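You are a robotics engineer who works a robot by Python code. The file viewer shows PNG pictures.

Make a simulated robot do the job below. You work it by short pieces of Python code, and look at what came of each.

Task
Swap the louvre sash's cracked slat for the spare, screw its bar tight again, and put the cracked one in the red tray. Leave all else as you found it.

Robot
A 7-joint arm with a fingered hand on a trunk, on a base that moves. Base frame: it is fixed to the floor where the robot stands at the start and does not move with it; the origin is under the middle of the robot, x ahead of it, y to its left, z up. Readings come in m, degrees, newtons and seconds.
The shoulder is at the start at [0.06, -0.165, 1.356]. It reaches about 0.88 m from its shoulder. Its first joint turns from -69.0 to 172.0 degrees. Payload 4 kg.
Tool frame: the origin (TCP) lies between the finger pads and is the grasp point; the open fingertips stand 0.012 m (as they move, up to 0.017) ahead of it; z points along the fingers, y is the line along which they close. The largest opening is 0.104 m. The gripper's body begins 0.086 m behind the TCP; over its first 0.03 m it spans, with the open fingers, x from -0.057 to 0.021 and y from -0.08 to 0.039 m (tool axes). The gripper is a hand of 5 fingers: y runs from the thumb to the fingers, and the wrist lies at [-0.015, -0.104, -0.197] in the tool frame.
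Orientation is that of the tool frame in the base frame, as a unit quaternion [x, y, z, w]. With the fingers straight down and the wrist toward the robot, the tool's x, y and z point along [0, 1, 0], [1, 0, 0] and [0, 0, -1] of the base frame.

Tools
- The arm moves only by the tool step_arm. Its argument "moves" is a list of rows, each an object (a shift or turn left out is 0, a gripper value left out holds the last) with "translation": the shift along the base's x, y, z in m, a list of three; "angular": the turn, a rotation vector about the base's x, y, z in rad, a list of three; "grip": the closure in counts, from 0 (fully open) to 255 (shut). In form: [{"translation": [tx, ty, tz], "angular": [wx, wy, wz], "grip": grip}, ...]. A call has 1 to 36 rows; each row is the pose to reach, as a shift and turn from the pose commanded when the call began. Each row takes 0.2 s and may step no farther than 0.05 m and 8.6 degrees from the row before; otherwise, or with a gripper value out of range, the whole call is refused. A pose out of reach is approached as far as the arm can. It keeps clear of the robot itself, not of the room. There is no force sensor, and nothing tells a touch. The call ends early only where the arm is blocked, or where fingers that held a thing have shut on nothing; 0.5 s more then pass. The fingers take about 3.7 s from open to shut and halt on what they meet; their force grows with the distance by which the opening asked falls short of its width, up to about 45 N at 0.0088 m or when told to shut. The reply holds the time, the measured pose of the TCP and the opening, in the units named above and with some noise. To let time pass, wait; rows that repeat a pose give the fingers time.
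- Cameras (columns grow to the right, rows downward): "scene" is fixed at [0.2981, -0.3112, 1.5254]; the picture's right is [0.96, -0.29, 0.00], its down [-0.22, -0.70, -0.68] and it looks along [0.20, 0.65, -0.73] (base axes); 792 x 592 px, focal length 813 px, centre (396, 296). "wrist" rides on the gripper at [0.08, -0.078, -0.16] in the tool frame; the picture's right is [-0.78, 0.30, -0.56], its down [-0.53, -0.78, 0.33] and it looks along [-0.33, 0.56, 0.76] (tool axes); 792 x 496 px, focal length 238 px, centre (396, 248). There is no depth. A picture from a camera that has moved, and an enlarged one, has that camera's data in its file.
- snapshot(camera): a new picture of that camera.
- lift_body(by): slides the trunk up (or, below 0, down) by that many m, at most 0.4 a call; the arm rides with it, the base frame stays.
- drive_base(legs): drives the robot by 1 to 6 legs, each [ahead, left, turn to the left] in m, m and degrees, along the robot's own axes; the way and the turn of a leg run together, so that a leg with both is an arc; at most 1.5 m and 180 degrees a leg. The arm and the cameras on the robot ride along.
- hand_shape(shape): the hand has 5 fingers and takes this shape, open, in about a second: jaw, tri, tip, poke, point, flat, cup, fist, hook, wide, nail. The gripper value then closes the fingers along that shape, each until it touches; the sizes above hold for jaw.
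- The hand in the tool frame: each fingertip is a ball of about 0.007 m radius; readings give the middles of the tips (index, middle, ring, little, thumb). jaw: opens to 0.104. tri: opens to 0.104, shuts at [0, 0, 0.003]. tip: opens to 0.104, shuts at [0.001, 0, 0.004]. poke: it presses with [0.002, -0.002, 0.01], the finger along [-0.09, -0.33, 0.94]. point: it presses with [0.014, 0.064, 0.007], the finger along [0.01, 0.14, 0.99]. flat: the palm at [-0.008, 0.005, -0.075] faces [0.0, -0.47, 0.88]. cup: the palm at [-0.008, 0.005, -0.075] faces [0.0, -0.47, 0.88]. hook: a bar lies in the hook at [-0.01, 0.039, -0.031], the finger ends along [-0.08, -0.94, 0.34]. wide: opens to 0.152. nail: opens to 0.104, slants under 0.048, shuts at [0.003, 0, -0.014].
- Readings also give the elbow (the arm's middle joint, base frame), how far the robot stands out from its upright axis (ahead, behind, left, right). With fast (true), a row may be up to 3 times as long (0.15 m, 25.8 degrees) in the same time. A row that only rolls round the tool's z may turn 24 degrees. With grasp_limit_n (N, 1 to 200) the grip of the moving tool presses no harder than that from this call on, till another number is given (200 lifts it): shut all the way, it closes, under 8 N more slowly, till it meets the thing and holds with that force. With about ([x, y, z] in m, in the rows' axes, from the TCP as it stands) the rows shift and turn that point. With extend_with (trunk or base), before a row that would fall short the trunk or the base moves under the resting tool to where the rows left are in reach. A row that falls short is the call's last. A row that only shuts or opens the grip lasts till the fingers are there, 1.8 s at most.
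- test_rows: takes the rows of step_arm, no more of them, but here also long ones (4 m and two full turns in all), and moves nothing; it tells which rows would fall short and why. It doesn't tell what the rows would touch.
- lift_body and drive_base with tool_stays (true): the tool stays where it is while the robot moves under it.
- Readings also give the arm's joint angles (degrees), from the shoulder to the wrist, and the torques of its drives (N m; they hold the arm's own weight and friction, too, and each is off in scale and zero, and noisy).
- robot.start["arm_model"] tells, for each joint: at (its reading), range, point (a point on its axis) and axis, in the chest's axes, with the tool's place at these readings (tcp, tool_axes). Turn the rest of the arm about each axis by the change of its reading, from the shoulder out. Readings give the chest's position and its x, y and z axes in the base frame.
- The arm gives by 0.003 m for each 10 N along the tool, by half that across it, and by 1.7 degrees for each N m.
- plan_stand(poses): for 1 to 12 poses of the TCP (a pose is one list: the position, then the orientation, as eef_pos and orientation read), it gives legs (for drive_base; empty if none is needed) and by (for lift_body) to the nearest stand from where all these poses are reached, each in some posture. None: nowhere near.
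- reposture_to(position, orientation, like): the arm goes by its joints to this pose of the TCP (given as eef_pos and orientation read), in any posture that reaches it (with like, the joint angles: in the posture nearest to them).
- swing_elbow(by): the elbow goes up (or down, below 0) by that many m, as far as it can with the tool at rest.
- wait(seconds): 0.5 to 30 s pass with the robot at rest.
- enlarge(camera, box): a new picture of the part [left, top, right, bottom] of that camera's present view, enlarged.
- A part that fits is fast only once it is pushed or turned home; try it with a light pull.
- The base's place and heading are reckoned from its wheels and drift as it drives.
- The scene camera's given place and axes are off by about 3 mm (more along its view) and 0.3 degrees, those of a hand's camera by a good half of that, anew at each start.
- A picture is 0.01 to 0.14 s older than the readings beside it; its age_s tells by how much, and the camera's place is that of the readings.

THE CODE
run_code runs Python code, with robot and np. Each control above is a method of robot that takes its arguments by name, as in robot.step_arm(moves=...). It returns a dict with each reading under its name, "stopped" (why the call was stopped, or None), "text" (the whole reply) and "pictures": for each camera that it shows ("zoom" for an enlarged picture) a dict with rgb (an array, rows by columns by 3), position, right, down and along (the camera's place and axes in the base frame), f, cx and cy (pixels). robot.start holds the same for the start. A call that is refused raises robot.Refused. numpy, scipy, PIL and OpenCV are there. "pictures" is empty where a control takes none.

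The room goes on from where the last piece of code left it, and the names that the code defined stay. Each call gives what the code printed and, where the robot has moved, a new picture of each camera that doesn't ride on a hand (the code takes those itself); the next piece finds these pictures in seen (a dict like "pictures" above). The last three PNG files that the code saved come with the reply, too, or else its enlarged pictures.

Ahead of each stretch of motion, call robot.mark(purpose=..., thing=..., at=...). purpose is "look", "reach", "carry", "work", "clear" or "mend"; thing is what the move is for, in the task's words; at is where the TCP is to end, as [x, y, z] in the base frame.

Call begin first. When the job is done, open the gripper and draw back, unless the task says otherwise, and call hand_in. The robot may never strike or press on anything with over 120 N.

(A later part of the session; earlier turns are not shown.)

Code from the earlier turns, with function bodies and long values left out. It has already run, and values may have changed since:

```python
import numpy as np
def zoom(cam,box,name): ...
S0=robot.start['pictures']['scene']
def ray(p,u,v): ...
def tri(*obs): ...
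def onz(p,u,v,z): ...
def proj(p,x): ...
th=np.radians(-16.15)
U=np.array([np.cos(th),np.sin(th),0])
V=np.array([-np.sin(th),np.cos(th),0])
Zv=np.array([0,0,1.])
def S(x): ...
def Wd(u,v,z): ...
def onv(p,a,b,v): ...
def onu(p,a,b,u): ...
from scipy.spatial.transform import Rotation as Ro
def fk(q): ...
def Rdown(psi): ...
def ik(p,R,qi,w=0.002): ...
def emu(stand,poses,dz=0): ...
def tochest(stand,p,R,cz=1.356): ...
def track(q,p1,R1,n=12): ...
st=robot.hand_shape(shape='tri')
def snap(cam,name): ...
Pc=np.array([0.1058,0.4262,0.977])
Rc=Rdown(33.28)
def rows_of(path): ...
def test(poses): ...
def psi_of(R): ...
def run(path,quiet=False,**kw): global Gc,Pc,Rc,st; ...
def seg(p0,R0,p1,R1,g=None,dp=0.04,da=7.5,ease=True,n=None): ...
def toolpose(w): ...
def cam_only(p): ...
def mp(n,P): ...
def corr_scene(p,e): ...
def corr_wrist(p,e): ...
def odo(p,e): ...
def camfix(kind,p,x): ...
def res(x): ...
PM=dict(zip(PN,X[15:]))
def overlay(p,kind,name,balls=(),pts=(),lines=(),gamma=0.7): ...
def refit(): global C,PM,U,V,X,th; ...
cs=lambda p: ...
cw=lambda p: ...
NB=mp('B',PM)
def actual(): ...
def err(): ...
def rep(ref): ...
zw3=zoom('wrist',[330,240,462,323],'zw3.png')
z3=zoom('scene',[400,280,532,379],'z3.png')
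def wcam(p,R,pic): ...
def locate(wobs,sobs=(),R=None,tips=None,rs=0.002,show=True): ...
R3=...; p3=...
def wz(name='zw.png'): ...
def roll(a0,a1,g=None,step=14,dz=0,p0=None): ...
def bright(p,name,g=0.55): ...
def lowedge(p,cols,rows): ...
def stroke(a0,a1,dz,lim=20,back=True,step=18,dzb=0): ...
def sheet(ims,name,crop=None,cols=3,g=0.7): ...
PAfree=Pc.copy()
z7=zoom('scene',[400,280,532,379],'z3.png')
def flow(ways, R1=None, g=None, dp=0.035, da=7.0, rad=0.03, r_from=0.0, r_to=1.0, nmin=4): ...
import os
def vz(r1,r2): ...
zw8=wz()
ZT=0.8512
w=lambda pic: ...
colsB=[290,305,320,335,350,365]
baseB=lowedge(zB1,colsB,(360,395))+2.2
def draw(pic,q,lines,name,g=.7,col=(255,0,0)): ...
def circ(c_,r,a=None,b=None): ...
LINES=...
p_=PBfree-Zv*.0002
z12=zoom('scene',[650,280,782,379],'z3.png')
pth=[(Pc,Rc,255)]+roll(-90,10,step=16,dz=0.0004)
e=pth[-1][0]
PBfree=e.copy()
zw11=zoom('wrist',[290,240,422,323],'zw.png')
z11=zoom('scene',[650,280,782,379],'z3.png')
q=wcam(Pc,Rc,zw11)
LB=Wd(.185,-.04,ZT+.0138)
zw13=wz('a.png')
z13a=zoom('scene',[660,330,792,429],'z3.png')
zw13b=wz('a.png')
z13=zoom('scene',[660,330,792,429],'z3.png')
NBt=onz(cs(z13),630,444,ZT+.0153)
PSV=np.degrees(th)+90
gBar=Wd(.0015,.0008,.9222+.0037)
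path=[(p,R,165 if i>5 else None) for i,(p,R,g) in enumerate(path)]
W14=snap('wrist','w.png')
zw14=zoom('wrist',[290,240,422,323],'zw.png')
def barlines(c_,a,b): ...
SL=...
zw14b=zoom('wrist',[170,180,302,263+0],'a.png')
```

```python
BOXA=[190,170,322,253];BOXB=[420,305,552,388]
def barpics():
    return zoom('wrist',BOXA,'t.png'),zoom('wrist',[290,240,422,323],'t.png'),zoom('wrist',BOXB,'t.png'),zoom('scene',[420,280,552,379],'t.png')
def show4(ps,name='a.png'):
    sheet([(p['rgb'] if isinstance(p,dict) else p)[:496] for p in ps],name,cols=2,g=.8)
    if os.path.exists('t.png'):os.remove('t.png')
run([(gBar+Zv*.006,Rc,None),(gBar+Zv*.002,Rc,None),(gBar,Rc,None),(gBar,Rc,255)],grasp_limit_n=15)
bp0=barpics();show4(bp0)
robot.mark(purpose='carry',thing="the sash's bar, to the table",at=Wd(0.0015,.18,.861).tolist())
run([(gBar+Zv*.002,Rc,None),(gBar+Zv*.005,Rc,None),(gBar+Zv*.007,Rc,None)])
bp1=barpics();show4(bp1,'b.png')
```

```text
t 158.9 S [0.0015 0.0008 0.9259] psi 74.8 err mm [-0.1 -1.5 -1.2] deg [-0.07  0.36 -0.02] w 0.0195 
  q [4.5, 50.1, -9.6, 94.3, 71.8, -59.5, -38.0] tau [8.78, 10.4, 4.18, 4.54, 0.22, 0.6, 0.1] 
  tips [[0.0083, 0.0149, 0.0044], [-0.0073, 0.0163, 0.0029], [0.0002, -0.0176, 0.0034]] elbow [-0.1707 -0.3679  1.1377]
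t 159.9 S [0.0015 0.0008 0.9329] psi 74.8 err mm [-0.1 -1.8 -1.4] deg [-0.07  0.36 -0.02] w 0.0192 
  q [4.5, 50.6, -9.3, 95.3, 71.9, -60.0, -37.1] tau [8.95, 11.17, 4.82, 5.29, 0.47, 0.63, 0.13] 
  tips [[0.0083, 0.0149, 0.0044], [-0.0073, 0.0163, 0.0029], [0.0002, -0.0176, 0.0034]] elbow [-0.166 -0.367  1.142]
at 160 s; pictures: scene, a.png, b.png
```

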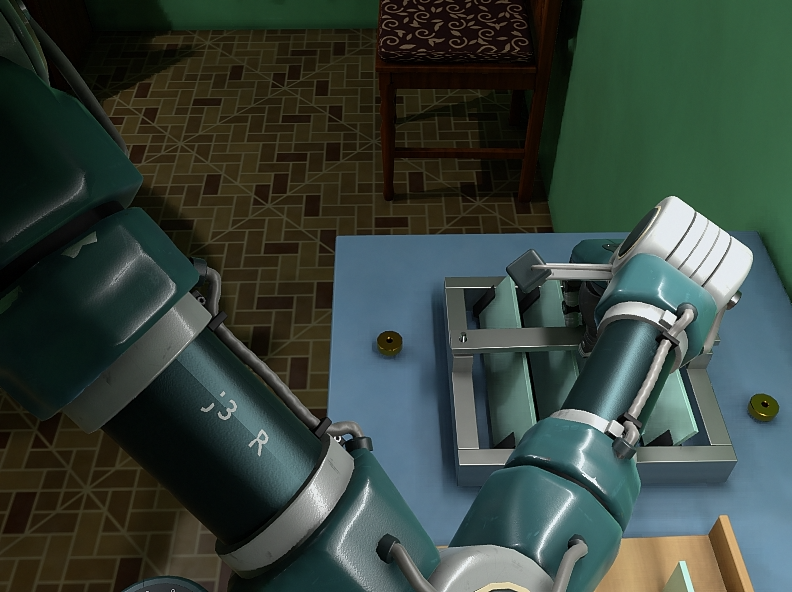

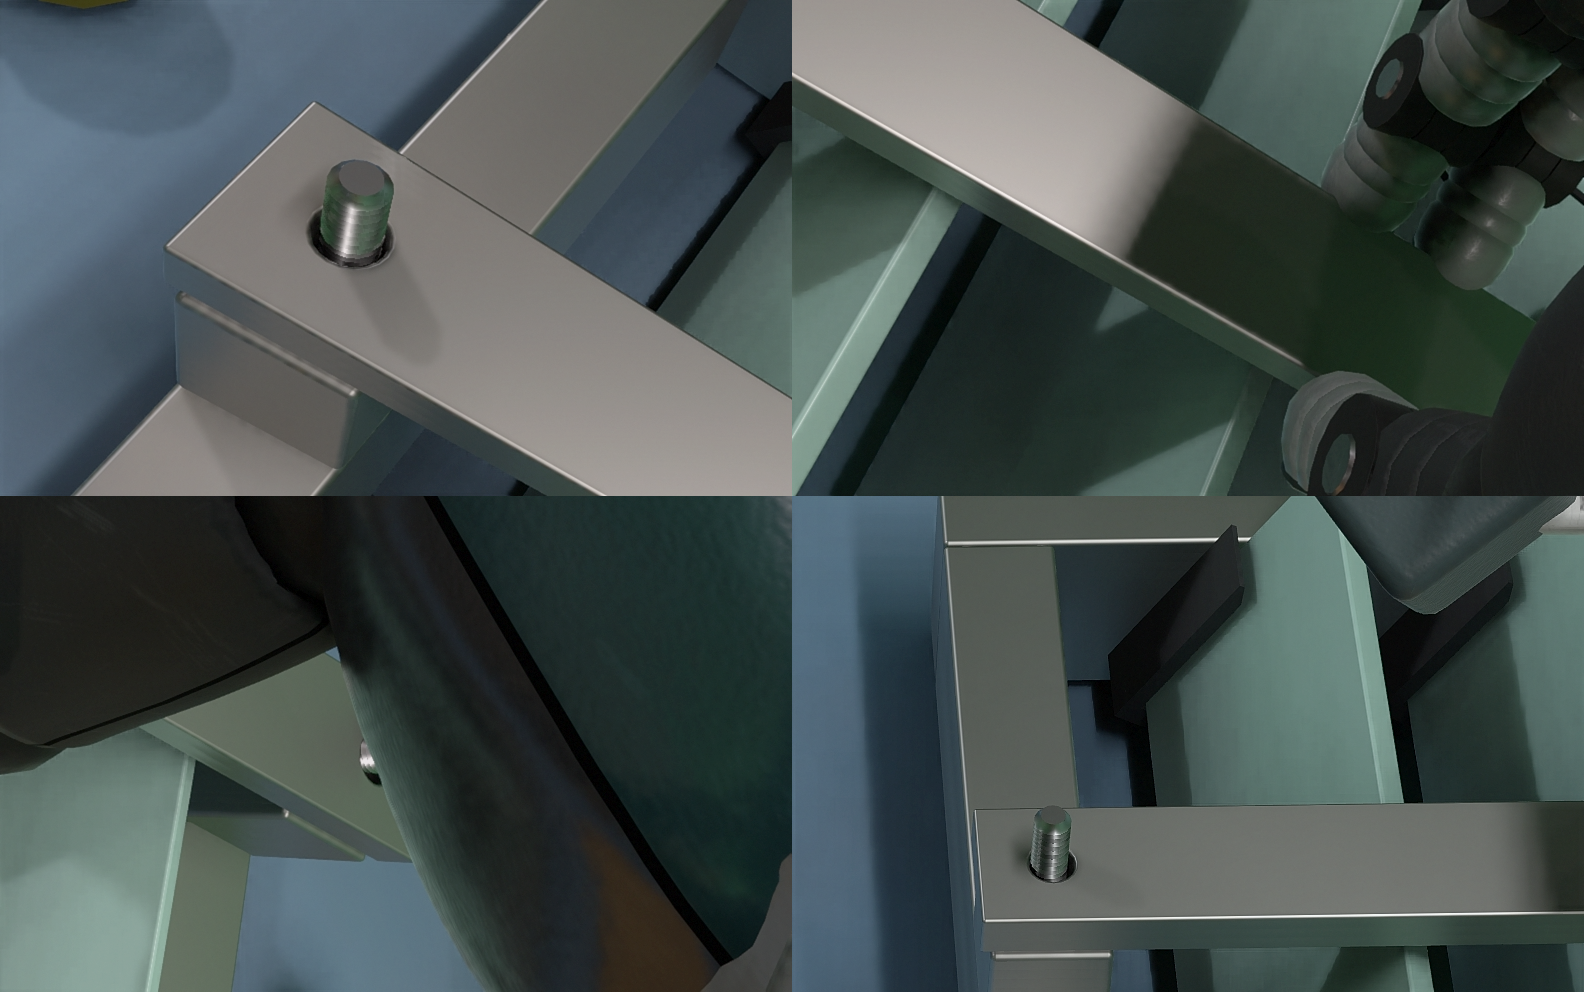

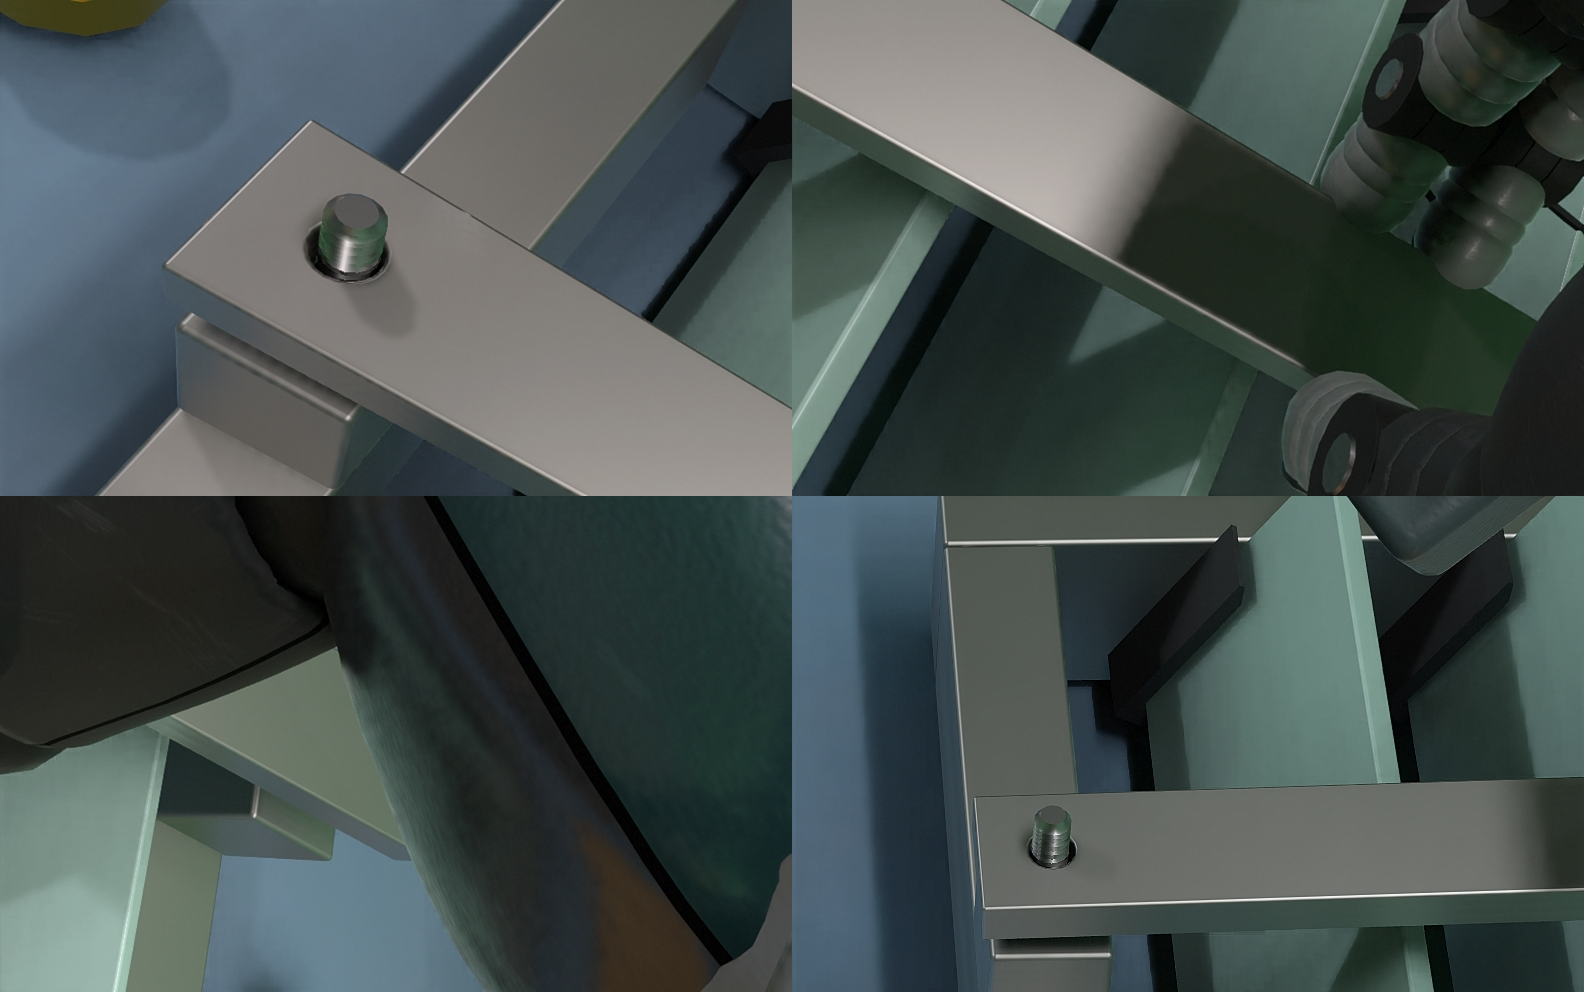

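```python
o=V*.0006+U*.0003
run([(gBar+o+Zv*.009,Rc,None),(gBar+o+Zv*.013,Rc,None),(gBar+o+Zv*.016,Rc,None)])
bp2=barpics();show4(bp2,'b.png')
```

```text
t 161.0 S [0.0018 0.0014 0.9419] psi 74.8 err mm [ 0.3 -0.6 -0.1] deg [-0.07  0.36 -0.02] w 0.0192 
  q [4.9, 51.3, -9.0, 96.2, 72.1, -60.8, -36.2] tau [9.46, 10.26, 4.55, 4.69, 0.48, 0.69, 0.05] 
  tips [[0.0083, 0.0149, 0.0044], [-0.0073, 0.0163, 0.0029], [0.0002, -0.0176, 0.0034]] elbow [-0.1653 -0.3689  1.1452]
at 161 s; pictures: scene, b.png
```

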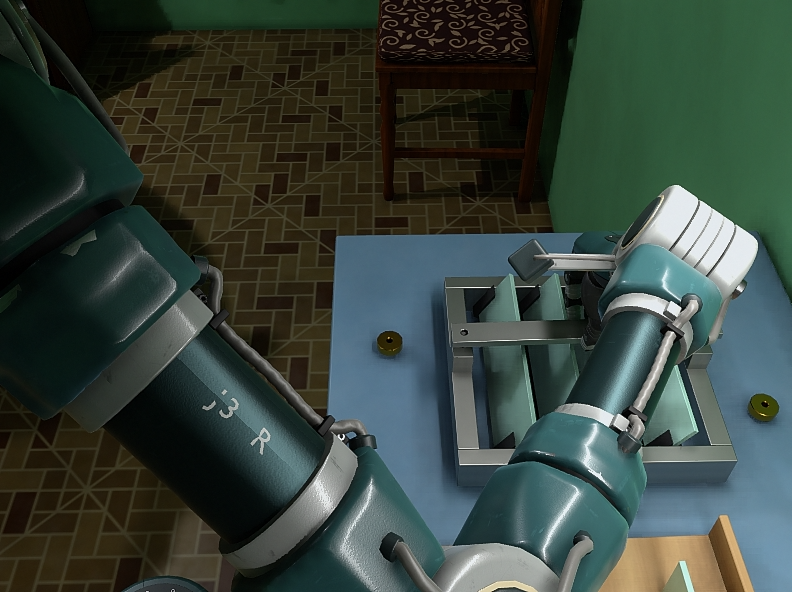

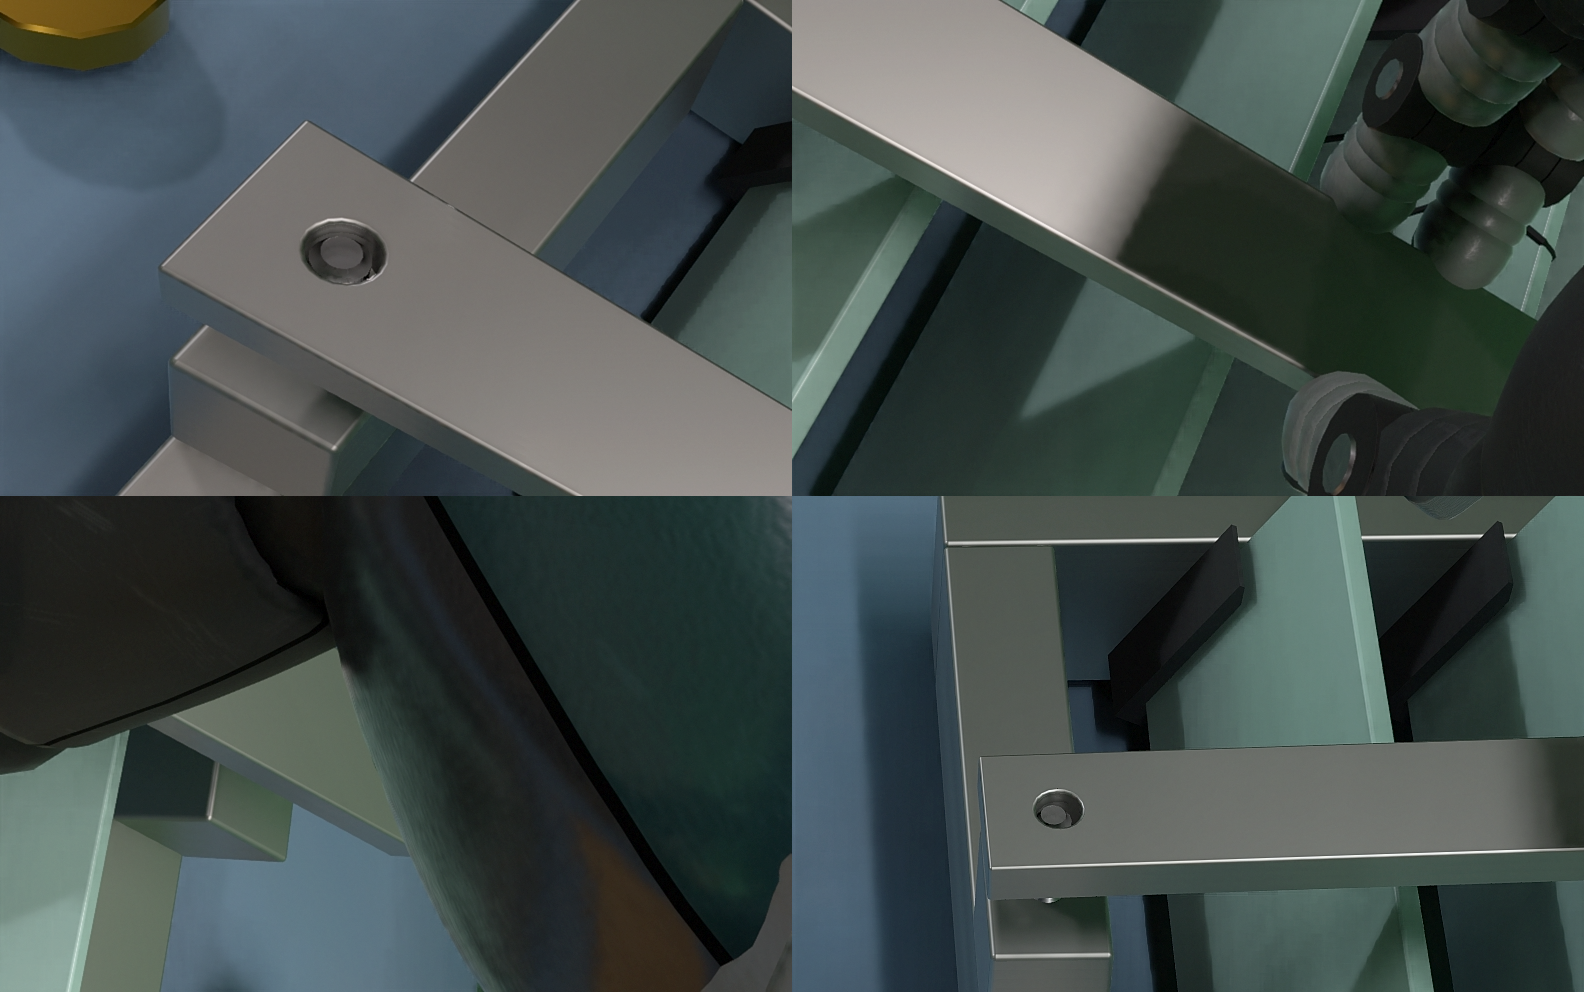

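```python
LBar=Wd(.0015,.18,ZT+.0104)
path=flow([Pc+Zv*.03,np.r_[LBar[:2],Pc[2]+.025],LBar],dp=.025,rad=.03)
print(test([(p,R) for p,R,g in path]))
run(path)
def barpicsT():
    return zoom('wrist',BOXA,'t.png'),zoom('wrist',[290,240,422,323],'t.png'),zoom('wrist',BOXB,'t.png'),zoom('scene',[410,220,542,319],'t.png')
bp3=barpicsT();show4(bp3,'b.png')
```

```text
every row is in reach
t 162.3 S [0.0015 0.18   0.8616] psi 74.8 err mm [ -25.8 -103.6  107.4] deg [-0.28  0.5   0.09] w 0.0 
  q [19.1, 45.4, -16.9, 93.2, 66.0, -66.5, -29.6] tau [10.53, 8.62, 4.14, 5.03, 0.27, 0.77, 0.12] 
  tips [[0.0084, 0.0079, 0.0054], [-0.0091, 0.0074, 0.0042], [0.0, -0.008, 0.0026]] elbow [-0.1448 -0.3069  1.1314]
t: 162.3
eef_pos: [0.6354, 0.1981, 0.969]
orientation: [0.131, 0.991, -0.003, -0.004]
gripper_width: 0.0
shape: tri
fingertips: [[0.0084, 0.0079, 0.0054], [-0.0091, 0.0074, 0.0042], [-0.0244, -0.0071, -0.0556], [-0.036, -0.0088, -0.0618], [0.0, -0.008, 0.0026]]
joint angles: [19.1, 45.4, -16.9, 93.2, 66.0, -66.5, -29.6]
joint torques: [10.53, 8.62, 4.14, 5.03, 0.27, 0.77, 0.12]
elbow: [0.3927, -0.13, 1.1314]
joints allow a turn about the tool's z of: [250.0, -150.0]
trunk travel left (down, up): [-0.851, 0.059]
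robot x, y, heading: [0.0397, 0.1185, 33.0]
stands out: [0.598, 0.24, 0.24, 0.482]
chest position: [0.0455, 0.1198, 1.3562]
chest axes: [[0.8359, 0.5489, -0.0027], [-0.5489, 0.8359, 0.0027], [0.0038, -0.0008, 1.0]]
stopped in row 6: the held thing left the tool; the commanded pose is now the measured one
Traceback (most recent call last):
  File "code48", line 4, in <module>
    run(path)
    ~~~^^^^^^
  File "code14", line 22, in run
    print(st['text']);raise RuntimeError('stopped: '+str(st['stopped']))
                      ^^^^^^^^^^^^^^^^^^^^^^^^^^^^^^^^^^^^^^^^^^^^^^^^^^
RuntimeError: stopped: stopped in row 6: the held thing left the tool; the commanded pose is now the measured one
at 162 s; pictures: scene
```

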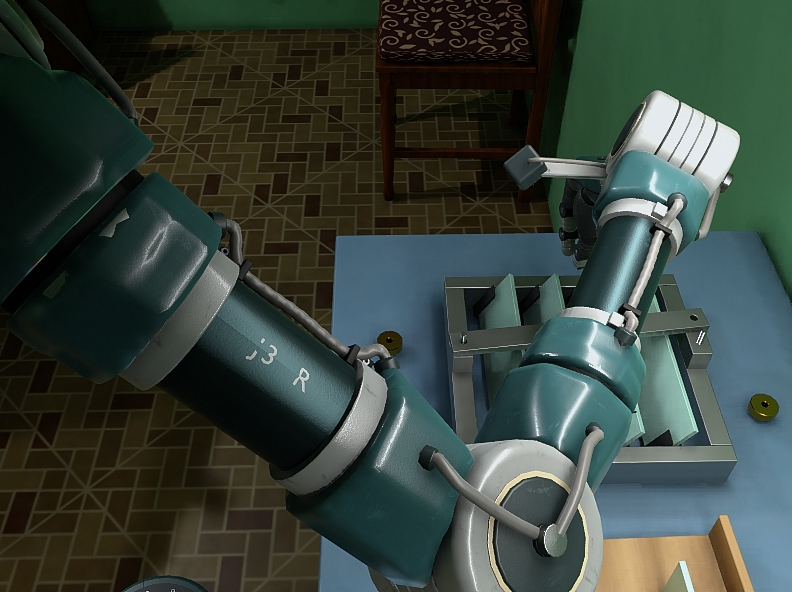

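```python
pa,Ra=actual();print(pa,st['eef_pos'],np.degrees(Ro.from_matrix(Ra@Rc.T).as_rotvec()))
Pc=(pa+np.array(st['eef_pos']))/2-np.array([0.0004,-0.0012,-0.0005]);Rc=Ro.from_rotvec(np.radians([-.25,.45,.05])).as_matrix()@Rdown(PSV)
print([S(p).tolist() for p,R,g in path[:7]])
W15=snap('wrist','w.png')
z15a=zoom('scene',[420,280,552,379],'t.png');z15b=zoom('scene',[620,280,752,379],'t.png')
def around(cam,x,wd=132):
    q=wcam(Pc,Rc,W15) if cam=='wrist' else cs(S0);a,b=proj(q,x);H=496 if cam=='wrist' else 592;ht=int(round(wd*H/792))
    a=int(np.clip(a-wd/2,0,792-wd));b=int(np.clip(b-ht/2,0,H-ht));return zoom(cam,[a,b,a+wd,b+ht],'t.png')
w15a=around('wrist',Wd(-.11,0,.92));w15b=around('wrist',Wd(.09,.01,.92))
show4([z15a,z15b,w15a,w15b])
```

```text
[0.63434352 0.19752336 0.97111638] [0.6354, 0.1981, 0.969] [-0.20012483  0.46960726 -0.05487867]
[[0.0018, 0.0014, 0.9459], [0.0018, 0.0015, 0.9579], [0.0018, 0.0155, 0.97], [0.0017, 0.0395, 0.9708], [0.0017, 0.0636, 0.9702], [0.0017, 0.0876, 0.9695], [0.0016, 0.1117, 0.9688]]
at 162 s; pictures: w.png, a.png
```

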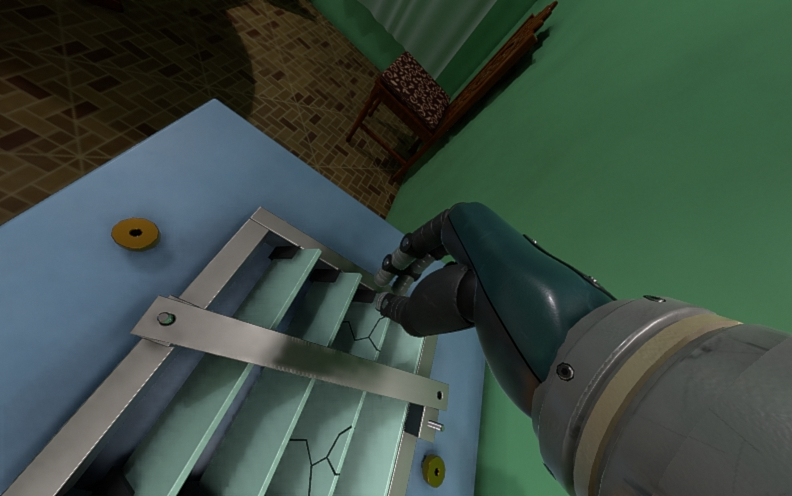

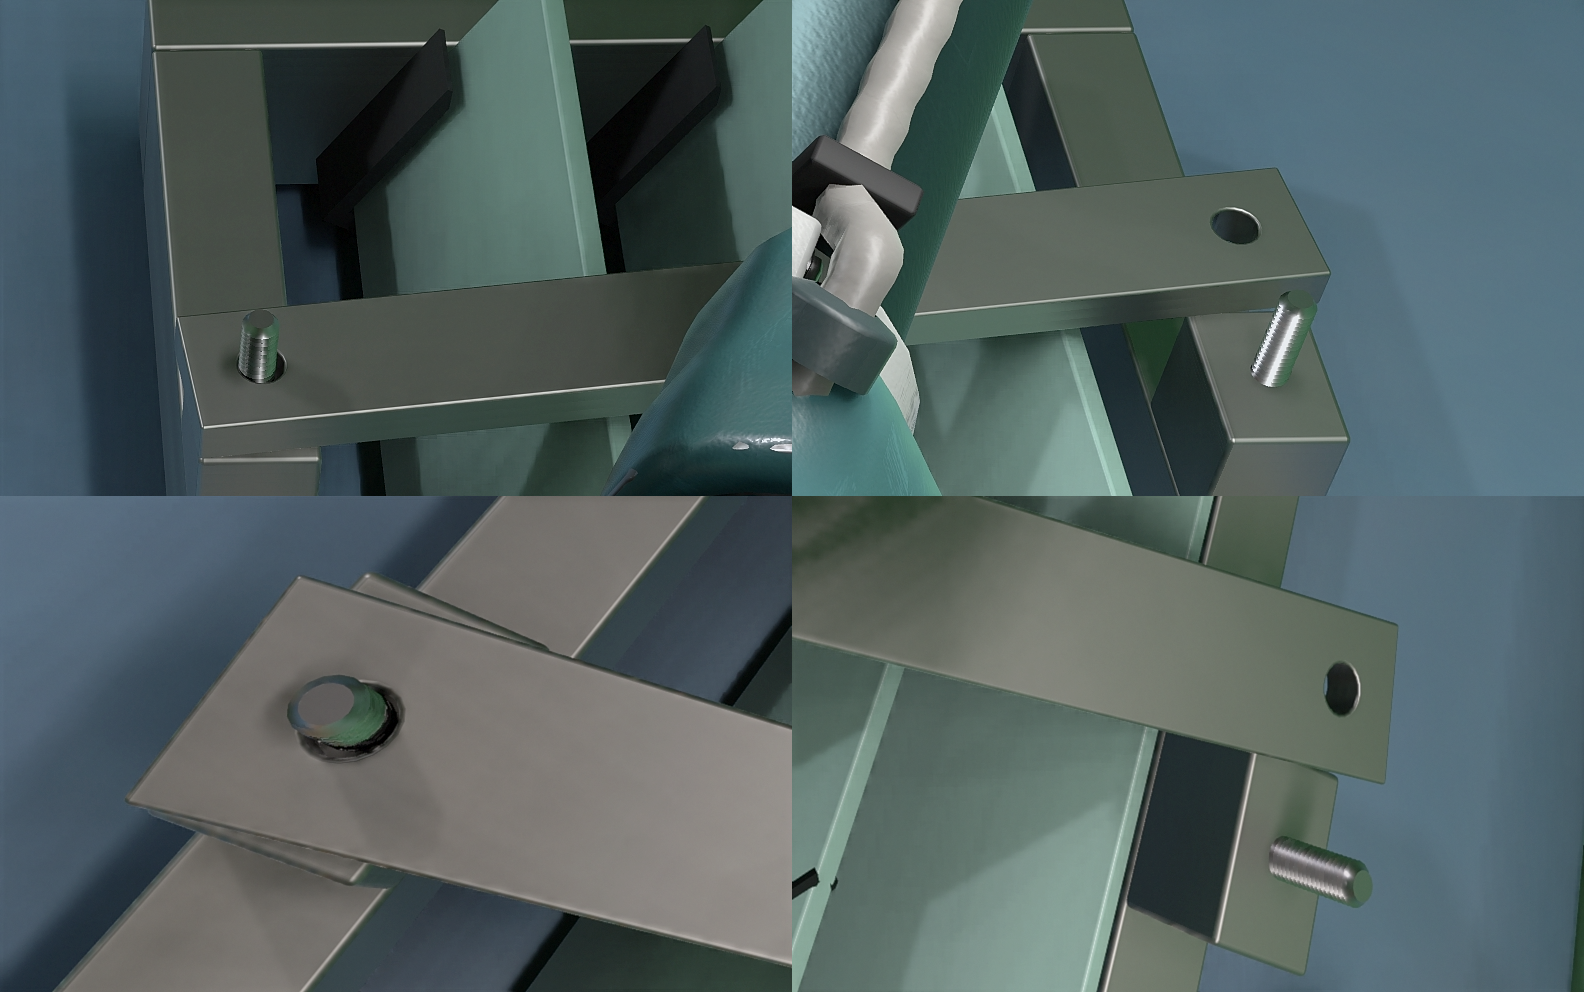

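```python
STA=Wd(-.1156,0,.9346)
STB=tri((cs(z15b),1297-792,301),(wcam(Pc,Rc,w15b),1361-792,887-496));print(S(STB[0]),STB[1],S(onz(cs(z15b),505,301,.9346)))
STB=onz(cs(z15b),505,301,.9346)
p15,r15=locate([(w15a,326,707-496,STA),(w15b,1361-792,887-496,STB),(W15,260,206,mp(('f',-1,1),PM)),(W15,316,251,mp(('s',1,1),PM))])
hB=tri((cs(z15b),443,226),(wcam(p15,r15,w15b),1342-792,688-496));hA=tri((cs(z15a),261,365),(wcam(p15,r15,w15a),351,721-496))
print(S(hA[0]),hA[1],S(hB[0]),hB[1]);d=S(hB[0])-S(hA[0]);phi0=np.degrees(np.arctan2(d[1],d[0]));print(phi0,np.linalg.norm(d))
print('hole dia',np.linalg.norm(onz(cs(z15b),1211-792,222,.922)-onz(cs(z15b),1260-792,229,.922)))
```

```text
[0.1155 0.0005 0.9346] [0.0007, 0.0007] [ 0.1148 -0.0001  0.9346]
loc act-cmd mm [-0.7 -0.5 -0.7] rot [ 0.04  0.02 -0.08] sd [0.2 0.1 0.3] res [-0.1  0.  -0.3  0.1  0.7  0.5  2.6 -1.6]
[-0.1151 -0.0001  0.9235] [0.0001, 0.0001] [0.1146 0.0254 0.9236] [0.0, 0.0]
6.33471623182938 0.23111112045940152
hole dia 0.007871467461661771
at 162 s; pictures: none, as the robot has not moved
```

```python
RS=np.c_[U,V,Zv]
def barframe(phi,tau):
    R=RS@Ro.from_euler('z',phi,degrees=True).as_matrix()@Ro.from_euler('y',-tau,degrees=True).as_matrix()
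    o=Wd(-.1154,0,.9199+.010*np.sin(np.radians(tau)));return o,R
def barhand(phi,tau,s):
    o,R=barframe(phi,tau);Rt=np.c_[-R[:,0],R[:,1],-R[:,2]]
    return o+R@[s,.0010,.0037],Rt
SN=np.array([.866,0,-.5]);SD=np.array([.5,0,.866])
def slatdist(x,ids=(1,2,3,4)):
    x=S(x);out=[]
    for i in ids:
        c0=S(mp(('s',i,0),PM))+SN*.0025-SD*.03;d=x-c0
        out.append(np.linalg.norm(np.maximum(np.abs([d@SN,d[1],d@SD])-[.0025,.0995,.03],0)))
    return round(min(out)*1000,1)
for s in (.128,.135,.14,.145):
    for ph in (phi0,0,42):
        p,R=barhand(ph,0,s)
        print(s,round(ph),[[slatdist(p+R@t) for t in [(.009,y,.004),(-.009,y,.004),(0,-y-.001,.003)]] for y in (.016,.026)])
SG=.138
p,R=barhand(phi0,0,SG)
robot.mark(purpose='mend',thing="grip the slipped bar again",at=p.tolist())
path=flow([p+Zv*.035,p+Zv*.012],R,g=165,dp=.016,rad=.02)
print(len(path));run(path)
w16=zoom('wrist',[290,240,422,323],'zw.png');o,Rb=barframe(phi0,0)
draw(w16,wcam(Pc,Rc,w16),SL+barlines(o+Rb@[.1155,0,.004],Rb[:,0],Rb[:,1]),'zw.png');os.remove('t.png') if os.path.exists('t.png') else 0
```

```text
0.128 6 [[np.float64(10.7), np.float64(18.6), np.float64(21.7)], [np.float64(10.0), np.float64(19.6), np.float64(22.7)]]
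0.128 0 [[np.float64(12.6), np.float64(16.3), np.float64(20.8)], [np.float64(12.6), np.float64(16.3), np.float64(20.8)]]
0.128 42 [[np.float64(17.5), np.float64(16.1), np.float64(6.5)], [np.float64(12.0), np.float64(24.4), np.float64(9.3)]]
0.135 6 [[np.float64(16.2), np.float64(12.7), np.float64(17.7)], [np.float64(15.3), np.float64(13.6), np.float64(16.8)]]
0.135 0 [[np.float64(18.5), np.float64(10.2), np.float64(18.5)], [np.float64(18.5), np.float64(10.2), np.float64(18.5)]]
0.135 42 [[np.float64(22.3), np.float64(14.5), np.float64(8.6)], [np.float64(17.0), np.float64(23.8), np.float64(12.3)]]
0.14 6 [[np.float64(20.6), np.float64(8.4), np.float64(13.4)], [np.float64(19.6), np.float64(9.3), np.float64(12.5)]]
0.14 0 [[np.float64(21.5), np.float64(6.5), np.float64(14.2)], [np.float64(21.5), np.float64(6.5), np.float64(14.2)]]
0.14 42 [[np.float64(19.1), np.float64(15.1), np.float64(10.4)], [np.float64(21.3), np.float64(24.4), np.float64(15.1)]]
0.145 6 [[np.float64(19.5), np.float64(5.6), np.float64(9.3)], [np.float64(20.5), np.float64(6.0), np.float64(8.6)]]
0.145 0 [[np.float64(17.2), np.float64(5.6), np.float64(10.0)], [np.float64(17.2), np.float64(5.6), np.float64(10.0)]]
0.145 42 [[np.float64(16.4), np.float64(17.4), np.float64(12.8)], [np.float64(24.7), np.float64(25.8), np.float64(18.3)]]
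9
t 164.4 S [0.0216 0.0162 0.9356] psi 81.2 err mm [ 0.7 -1.8 -1.1] deg [0.13 0.22 0.1 ] w 0.033 
  q [12.7, 49.1, -12.9, 87.4, 76.4, -64.3, -47.4] tau [9.82, 10.3, 4.19, 4.96, 0.42, 0.61, 0.14] 
  tips [[0.0091, 0.0254, 0.0039], [-0.0087, 0.0256, 0.0034], [-0.0002, -0.0258, 0.0026]] elbow [-0.1517 -0.3409  1.1386]
at 164 s; pictures: scene, zw.png
```

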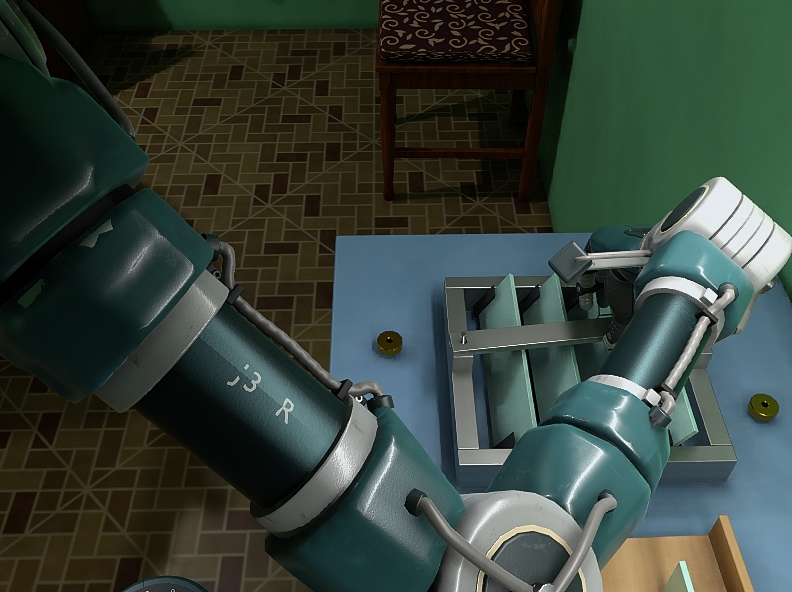

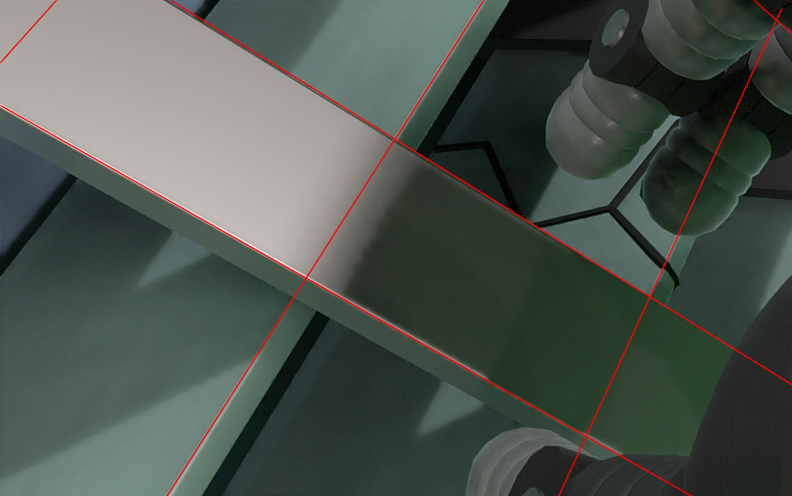

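```python
SG=.136
p,R=barhand(phi0,0,SG)
run([(p+Zv*.006,R,None),(p+Zv*.002,R,None),(p,R,None),(p,R,255)],grasp_limit_n=20)
a0=[around('wrist',STA),zoom('wrist',[290,240,422,323],'t.png')]
PH=42
robot.mark(purpose='work',thing="swing the bar aside on its stud",at=barhand(PH,0,SG)[0].tolist())
def sm(n):
    t=np.arange(1,n+1)/n;return t-np.sin(2*np.pi*t)/(2*np.pi)*.8
path=[(*barhand(phi0,t,SG),None) for t in (.6,1.2)]+[(*barhand(phi0+(PH-phi0)*t,1.4,SG),None) for t in sm(12)]+[(*barhand(PH,t,SG),None) for t in (.7,.1,-.1)]
run(path)
a0+=[around('wrist',STA),zoom('wrist',[290,240,422,323],'t.png')];show4(a0);W17=snap('wrist','w.png')
```

```text
t 167.0 S [0.0197 0.016  0.9236] psi 81.2 err mm [-0.5 -3.  -1.4] deg [ 0.01  0.11 -0.13] w 0.0185 
  q [11.8, 48.4, -13.1, 86.6, 76.1, -63.1, -48.3] tau [10.32, 10.27, 4.51, 5.08, 0.55, 0.58, 0.1] 
  tips [[0.0089, 0.0154, 0.0037], [-0.0082, 0.0169, 0.003], [-0.0001, -0.0168, 0.0036]] elbow [-0.1539 -0.3394  1.1355]
t 170.7 S [-0.015   0.0917  0.9233] psi 116.8 err mm [-0.3 -1.6  0.4] deg [ 0.18 -0.17 -0.03] w 0.0184 
  q [32.2, 37.9, -26.6, 70.5, 80.8, -81.8, -78.9] tau [14.62, 6.23, 3.57, 4.85, 0.77, 0.24, 0.04] 
  tips [[0.0089, 0.0154, 0.0037], [-0.0088, 0.0165, 0.0039], [-0.0001, -0.0168, 0.0036]] elbow [-0.1278 -0.2391  1.1356]
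at 171 s; pictures: scene, a.png, w.png
```

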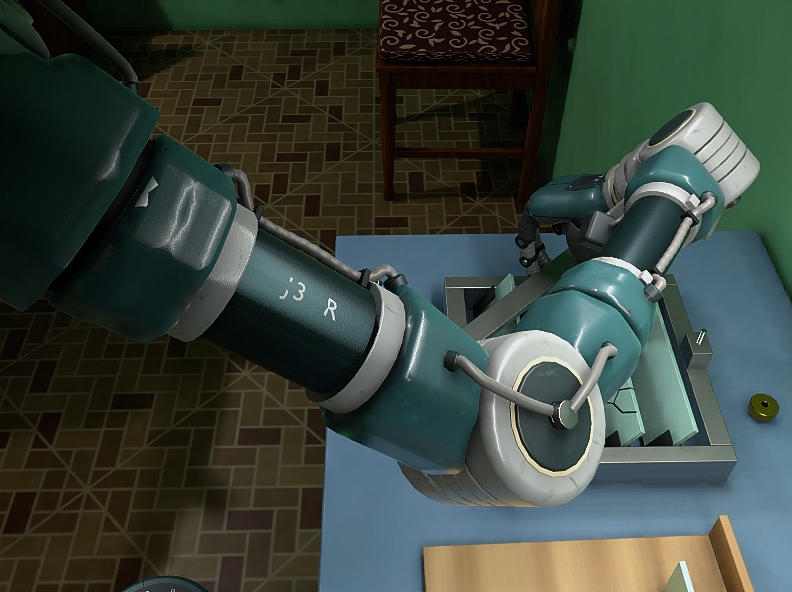

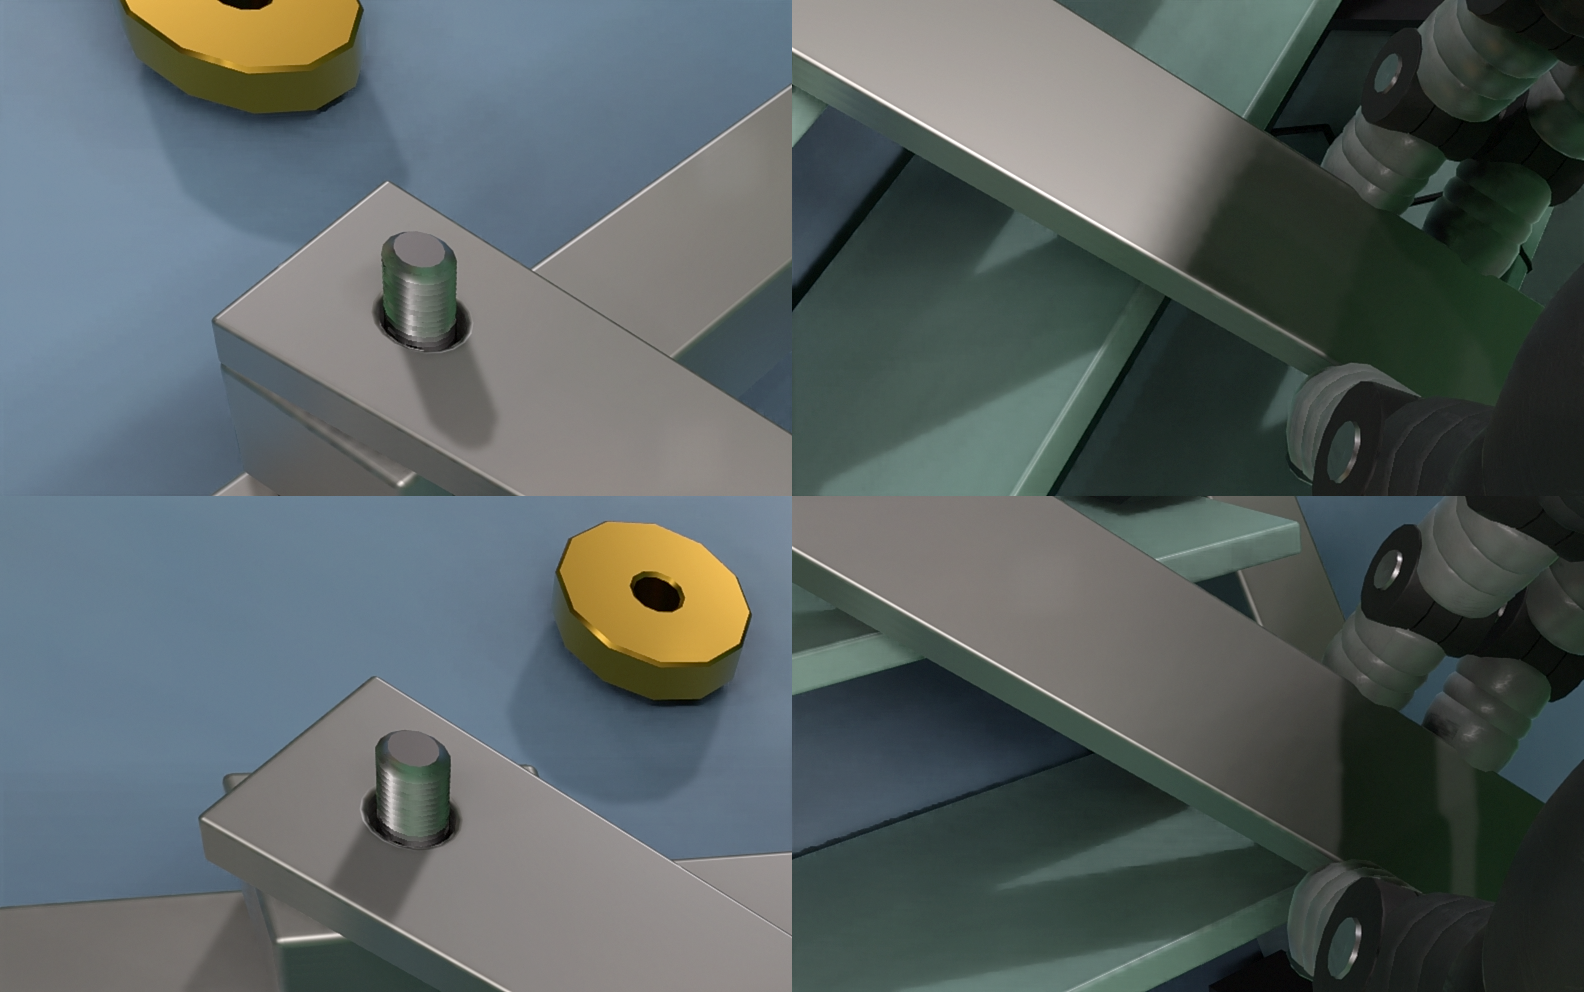

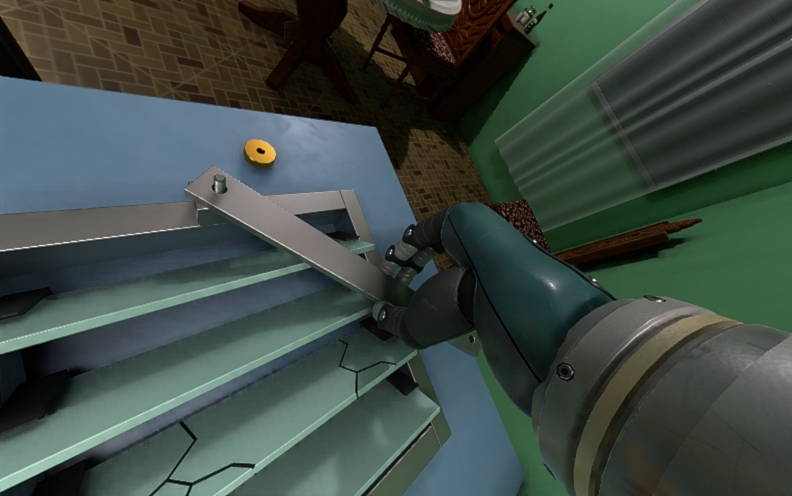

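```python
def ontool(pic,a,b,p,R,x):
    o,d=ray(cs(pic),a,b);o=R.T@(o-p);d=R.T@d;return (o+d*(x-o[0])/d[0]).round(4)
print('tip y .0258: DIP',ontool(z3,600,386,p3,R3,-.0165),'PIP',ontool(z3,686,289,p3,R3,-.0175),'thumbIP',ontool(z3,145,216,p3,R3,-.009))
p7=PAfree+Zv*.0026
print('tip y .016: DIP',ontool(z7,561,370,p7,Rdown(-30),-.0165),'PIP',ontool(z7,663,280,p7,Rdown(-30),-.0175),'thumbIP',ontool(z7,208,215,p7,Rdown(-30),-.009),'ring PIP',ontool(z7,465,328,p7,Rdown(-30),-.035),'little PIP',ontool(z7,390,343,p7,Rdown(-30),-.051))
# index finger from the wrist camera
def wtool(pic,a,b,x):
    o,d=ray(wcam(np.zeros(3),np.eye(3),pic),a,b);return (o+d*(x-o[0])/d[0]).round(4)
print('index DIP',wtool(zw3,378,20,.0165),wtool(zw8,357,74,.0165))
print('px per mm',4880/np.linalg.norm(p3-cs(z3)['position'])/1000)
```

```text
tip y .0258: DIP [-0.0165  0.0396 -0.0075] PIP [-0.0175  0.0503 -0.0345] thumbIP [-0.009  -0.0341 -0.0188]
tip y .016: DIP [-0.0165  0.0299 -0.0071] PIP [-0.0175  0.0432 -0.0332] thumbIP [-0.009  -0.0276 -0.0193] ring PIP [-0.035   0.0163 -0.0346] little PIP [-0.051   0.0073 -0.0471]
index DIP [ 0.0165  0.0356 -0.0067] [ 0.0165  0.0259 -0.0069]
px per mm 6.294731189890463
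at 171 s; pictures: none, as the robot has not moved
```

```python
SNw=RS@SN;SDw=RS@SD
TOP3=mp(('s',3,0),PM)+SNw*.0024
def Rtilt(beta,yaw=0):
    b=np.radians(beta);z_=-(U*np.sin(b)+Zv*np.cos(b));y_=U*np.cos(b)-Zv*np.sin(b)
    return Ro.from_euler('z',yaw,degrees=True).as_matrix()@np.c_[np.cross(y_,z_),y_,z_]
def fingerpts(yt):
    J=[((yt,.004),.0065),((yt+.014,-.007),.0072),((.0432+(yt-.016)*.75,-.0332-(yt-.016)*.15),.0082),((.028,-.075),.010)]
    out=[]
    for (a,ra),(b,rb) in zip(J[:-1],J[1:]):
        for t in np.linspace(0,1,10):out.append((np.r_[-.009,np.array(a)*(1-t)+np.array(b)*t],ra*(1-t)+rb*t))
    return out
def clear4(p,R,yt):return round(min(slatdist(p+R@x,(4,))-r*1000 for x,r in fingerpts(yt)),1)
def slathand(d,beta,out=0):
    R=Rtilt(beta);return TOP3+SDw*(out-d)-R@[0,-.0005,.0035],R
for d in (.010,.013,.016):
    print('d',d,[(b,float(clear4(*slathand(d,b),.015)),float(clear4(*slathand(d,b),.008))) for b in (0,5,10,15,20)])
    print('   out',[(o_,float(clear4(*slathand(d,30,o_),.015)),float(clear4(*slathand(d,30,o_),.008))) for o_ in (.01,.015,.02,.025,.03)])
```

```text
d 0.01 [(0, 11.5, 16.8), (5, 8.7, 13.6), (10, 5.3, 10.0), (15, 1.7, 6.1), (20, -2.0, 2.2)]
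   out [(0.01, -5.5, -0.7), (0.015, -2.8, 1.9), (0.02, -0.4, 4.9), (0.025, 1.9, 7.6), (0.03, 4.4, 10.3)]
d 0.013 [(0, 11.5, 16.6), (5, 8.3, 13.1), (10, 4.8, 9.2), (15, 1.0, 5.3), (20, -3.0, 1.2)]
   out [(0.01, -6.8, -2.4), (0.015, -4.1, 0.4), (0.02, -2.0, 3.3), (0.025, 0.5, 5.9), (0.03, 3.0, 8.6)]
d 0.016 [(0, 11.5, 16.5), (5, 8.1, 12.6), (10, 4.2, 8.6), (15, 0.3, 4.3), (20, -4.0, 0.1)]
   out [(0.01, -7.3, -3.9), (0.015, -5.8, -1.1), (0.02, -3.4, 1.5), (0.025, -0.8, 4.3), (0.03, 1.5, 7.0)]
at 171 s; pictures: none, as the robot has not moved
```

```python
BARP,BARR=Pc.copy(),Rc.copy()
D=.013;p,R=slathand(D,11);ph,_=slathand(D,11,.026)
robot.mark(purpose='clear',thing="the sash's bar",at=(Pc+Zv*.03).tolist())
run([(Pc,Rc,168)],quiet=True)
wBar=zoom('wrist',[290,240,422,323],'t.png')
robot.mark(purpose='reach',thing="the cracked slat",at=p.tolist())
path=flow([Pc+Zv*.035,ph+SDw*.03,ph],R,r_from=.1,r_to=.9,dp=.03,da=8.3,rad=.02)
path=[(p_,R_,213 if i>8 else None) for i,(p_,R_,g) in enumerate(path)]
print(len(path),test([(p_,R_) for p_,R_,g in path]+[(p,R),slathand(D,30,.05)]))
run(path)
W18=snap('wrist','w.png');zw18=wz('t.png')
zc=zoom('scene',[550,290,682,389],'t.png')
show4([draw(zw18,wcam(Pc,Rc,zw18),SL,None),zc,zoom('scene',[510,235,642,334],'t.png'),wBar])
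```

```text
24 every row is in reach
t 177.2 S [ 0.047  -0.0002  0.9276] psi -15.2 err mm [-0.2 -2.9 -0.3] deg [0.16 0.36 0.2 ] w 0.0168 
  q [13.6, 35.5, -10.5, 96.2, 15.4, -88.9, 58.6] tau [10.3, 7.47, 2.73, 5.72, -0.58, 0.43, 0.12] 
  tips [[0.009, 0.0152, 0.0041], [-0.0087, 0.0142, 0.0038], [-0.0001, -0.0175, 0.0032]] elbow [-0.1829 -0.2857  1.0892]
at 177 s; pictures: scene, w.png, a.png
```

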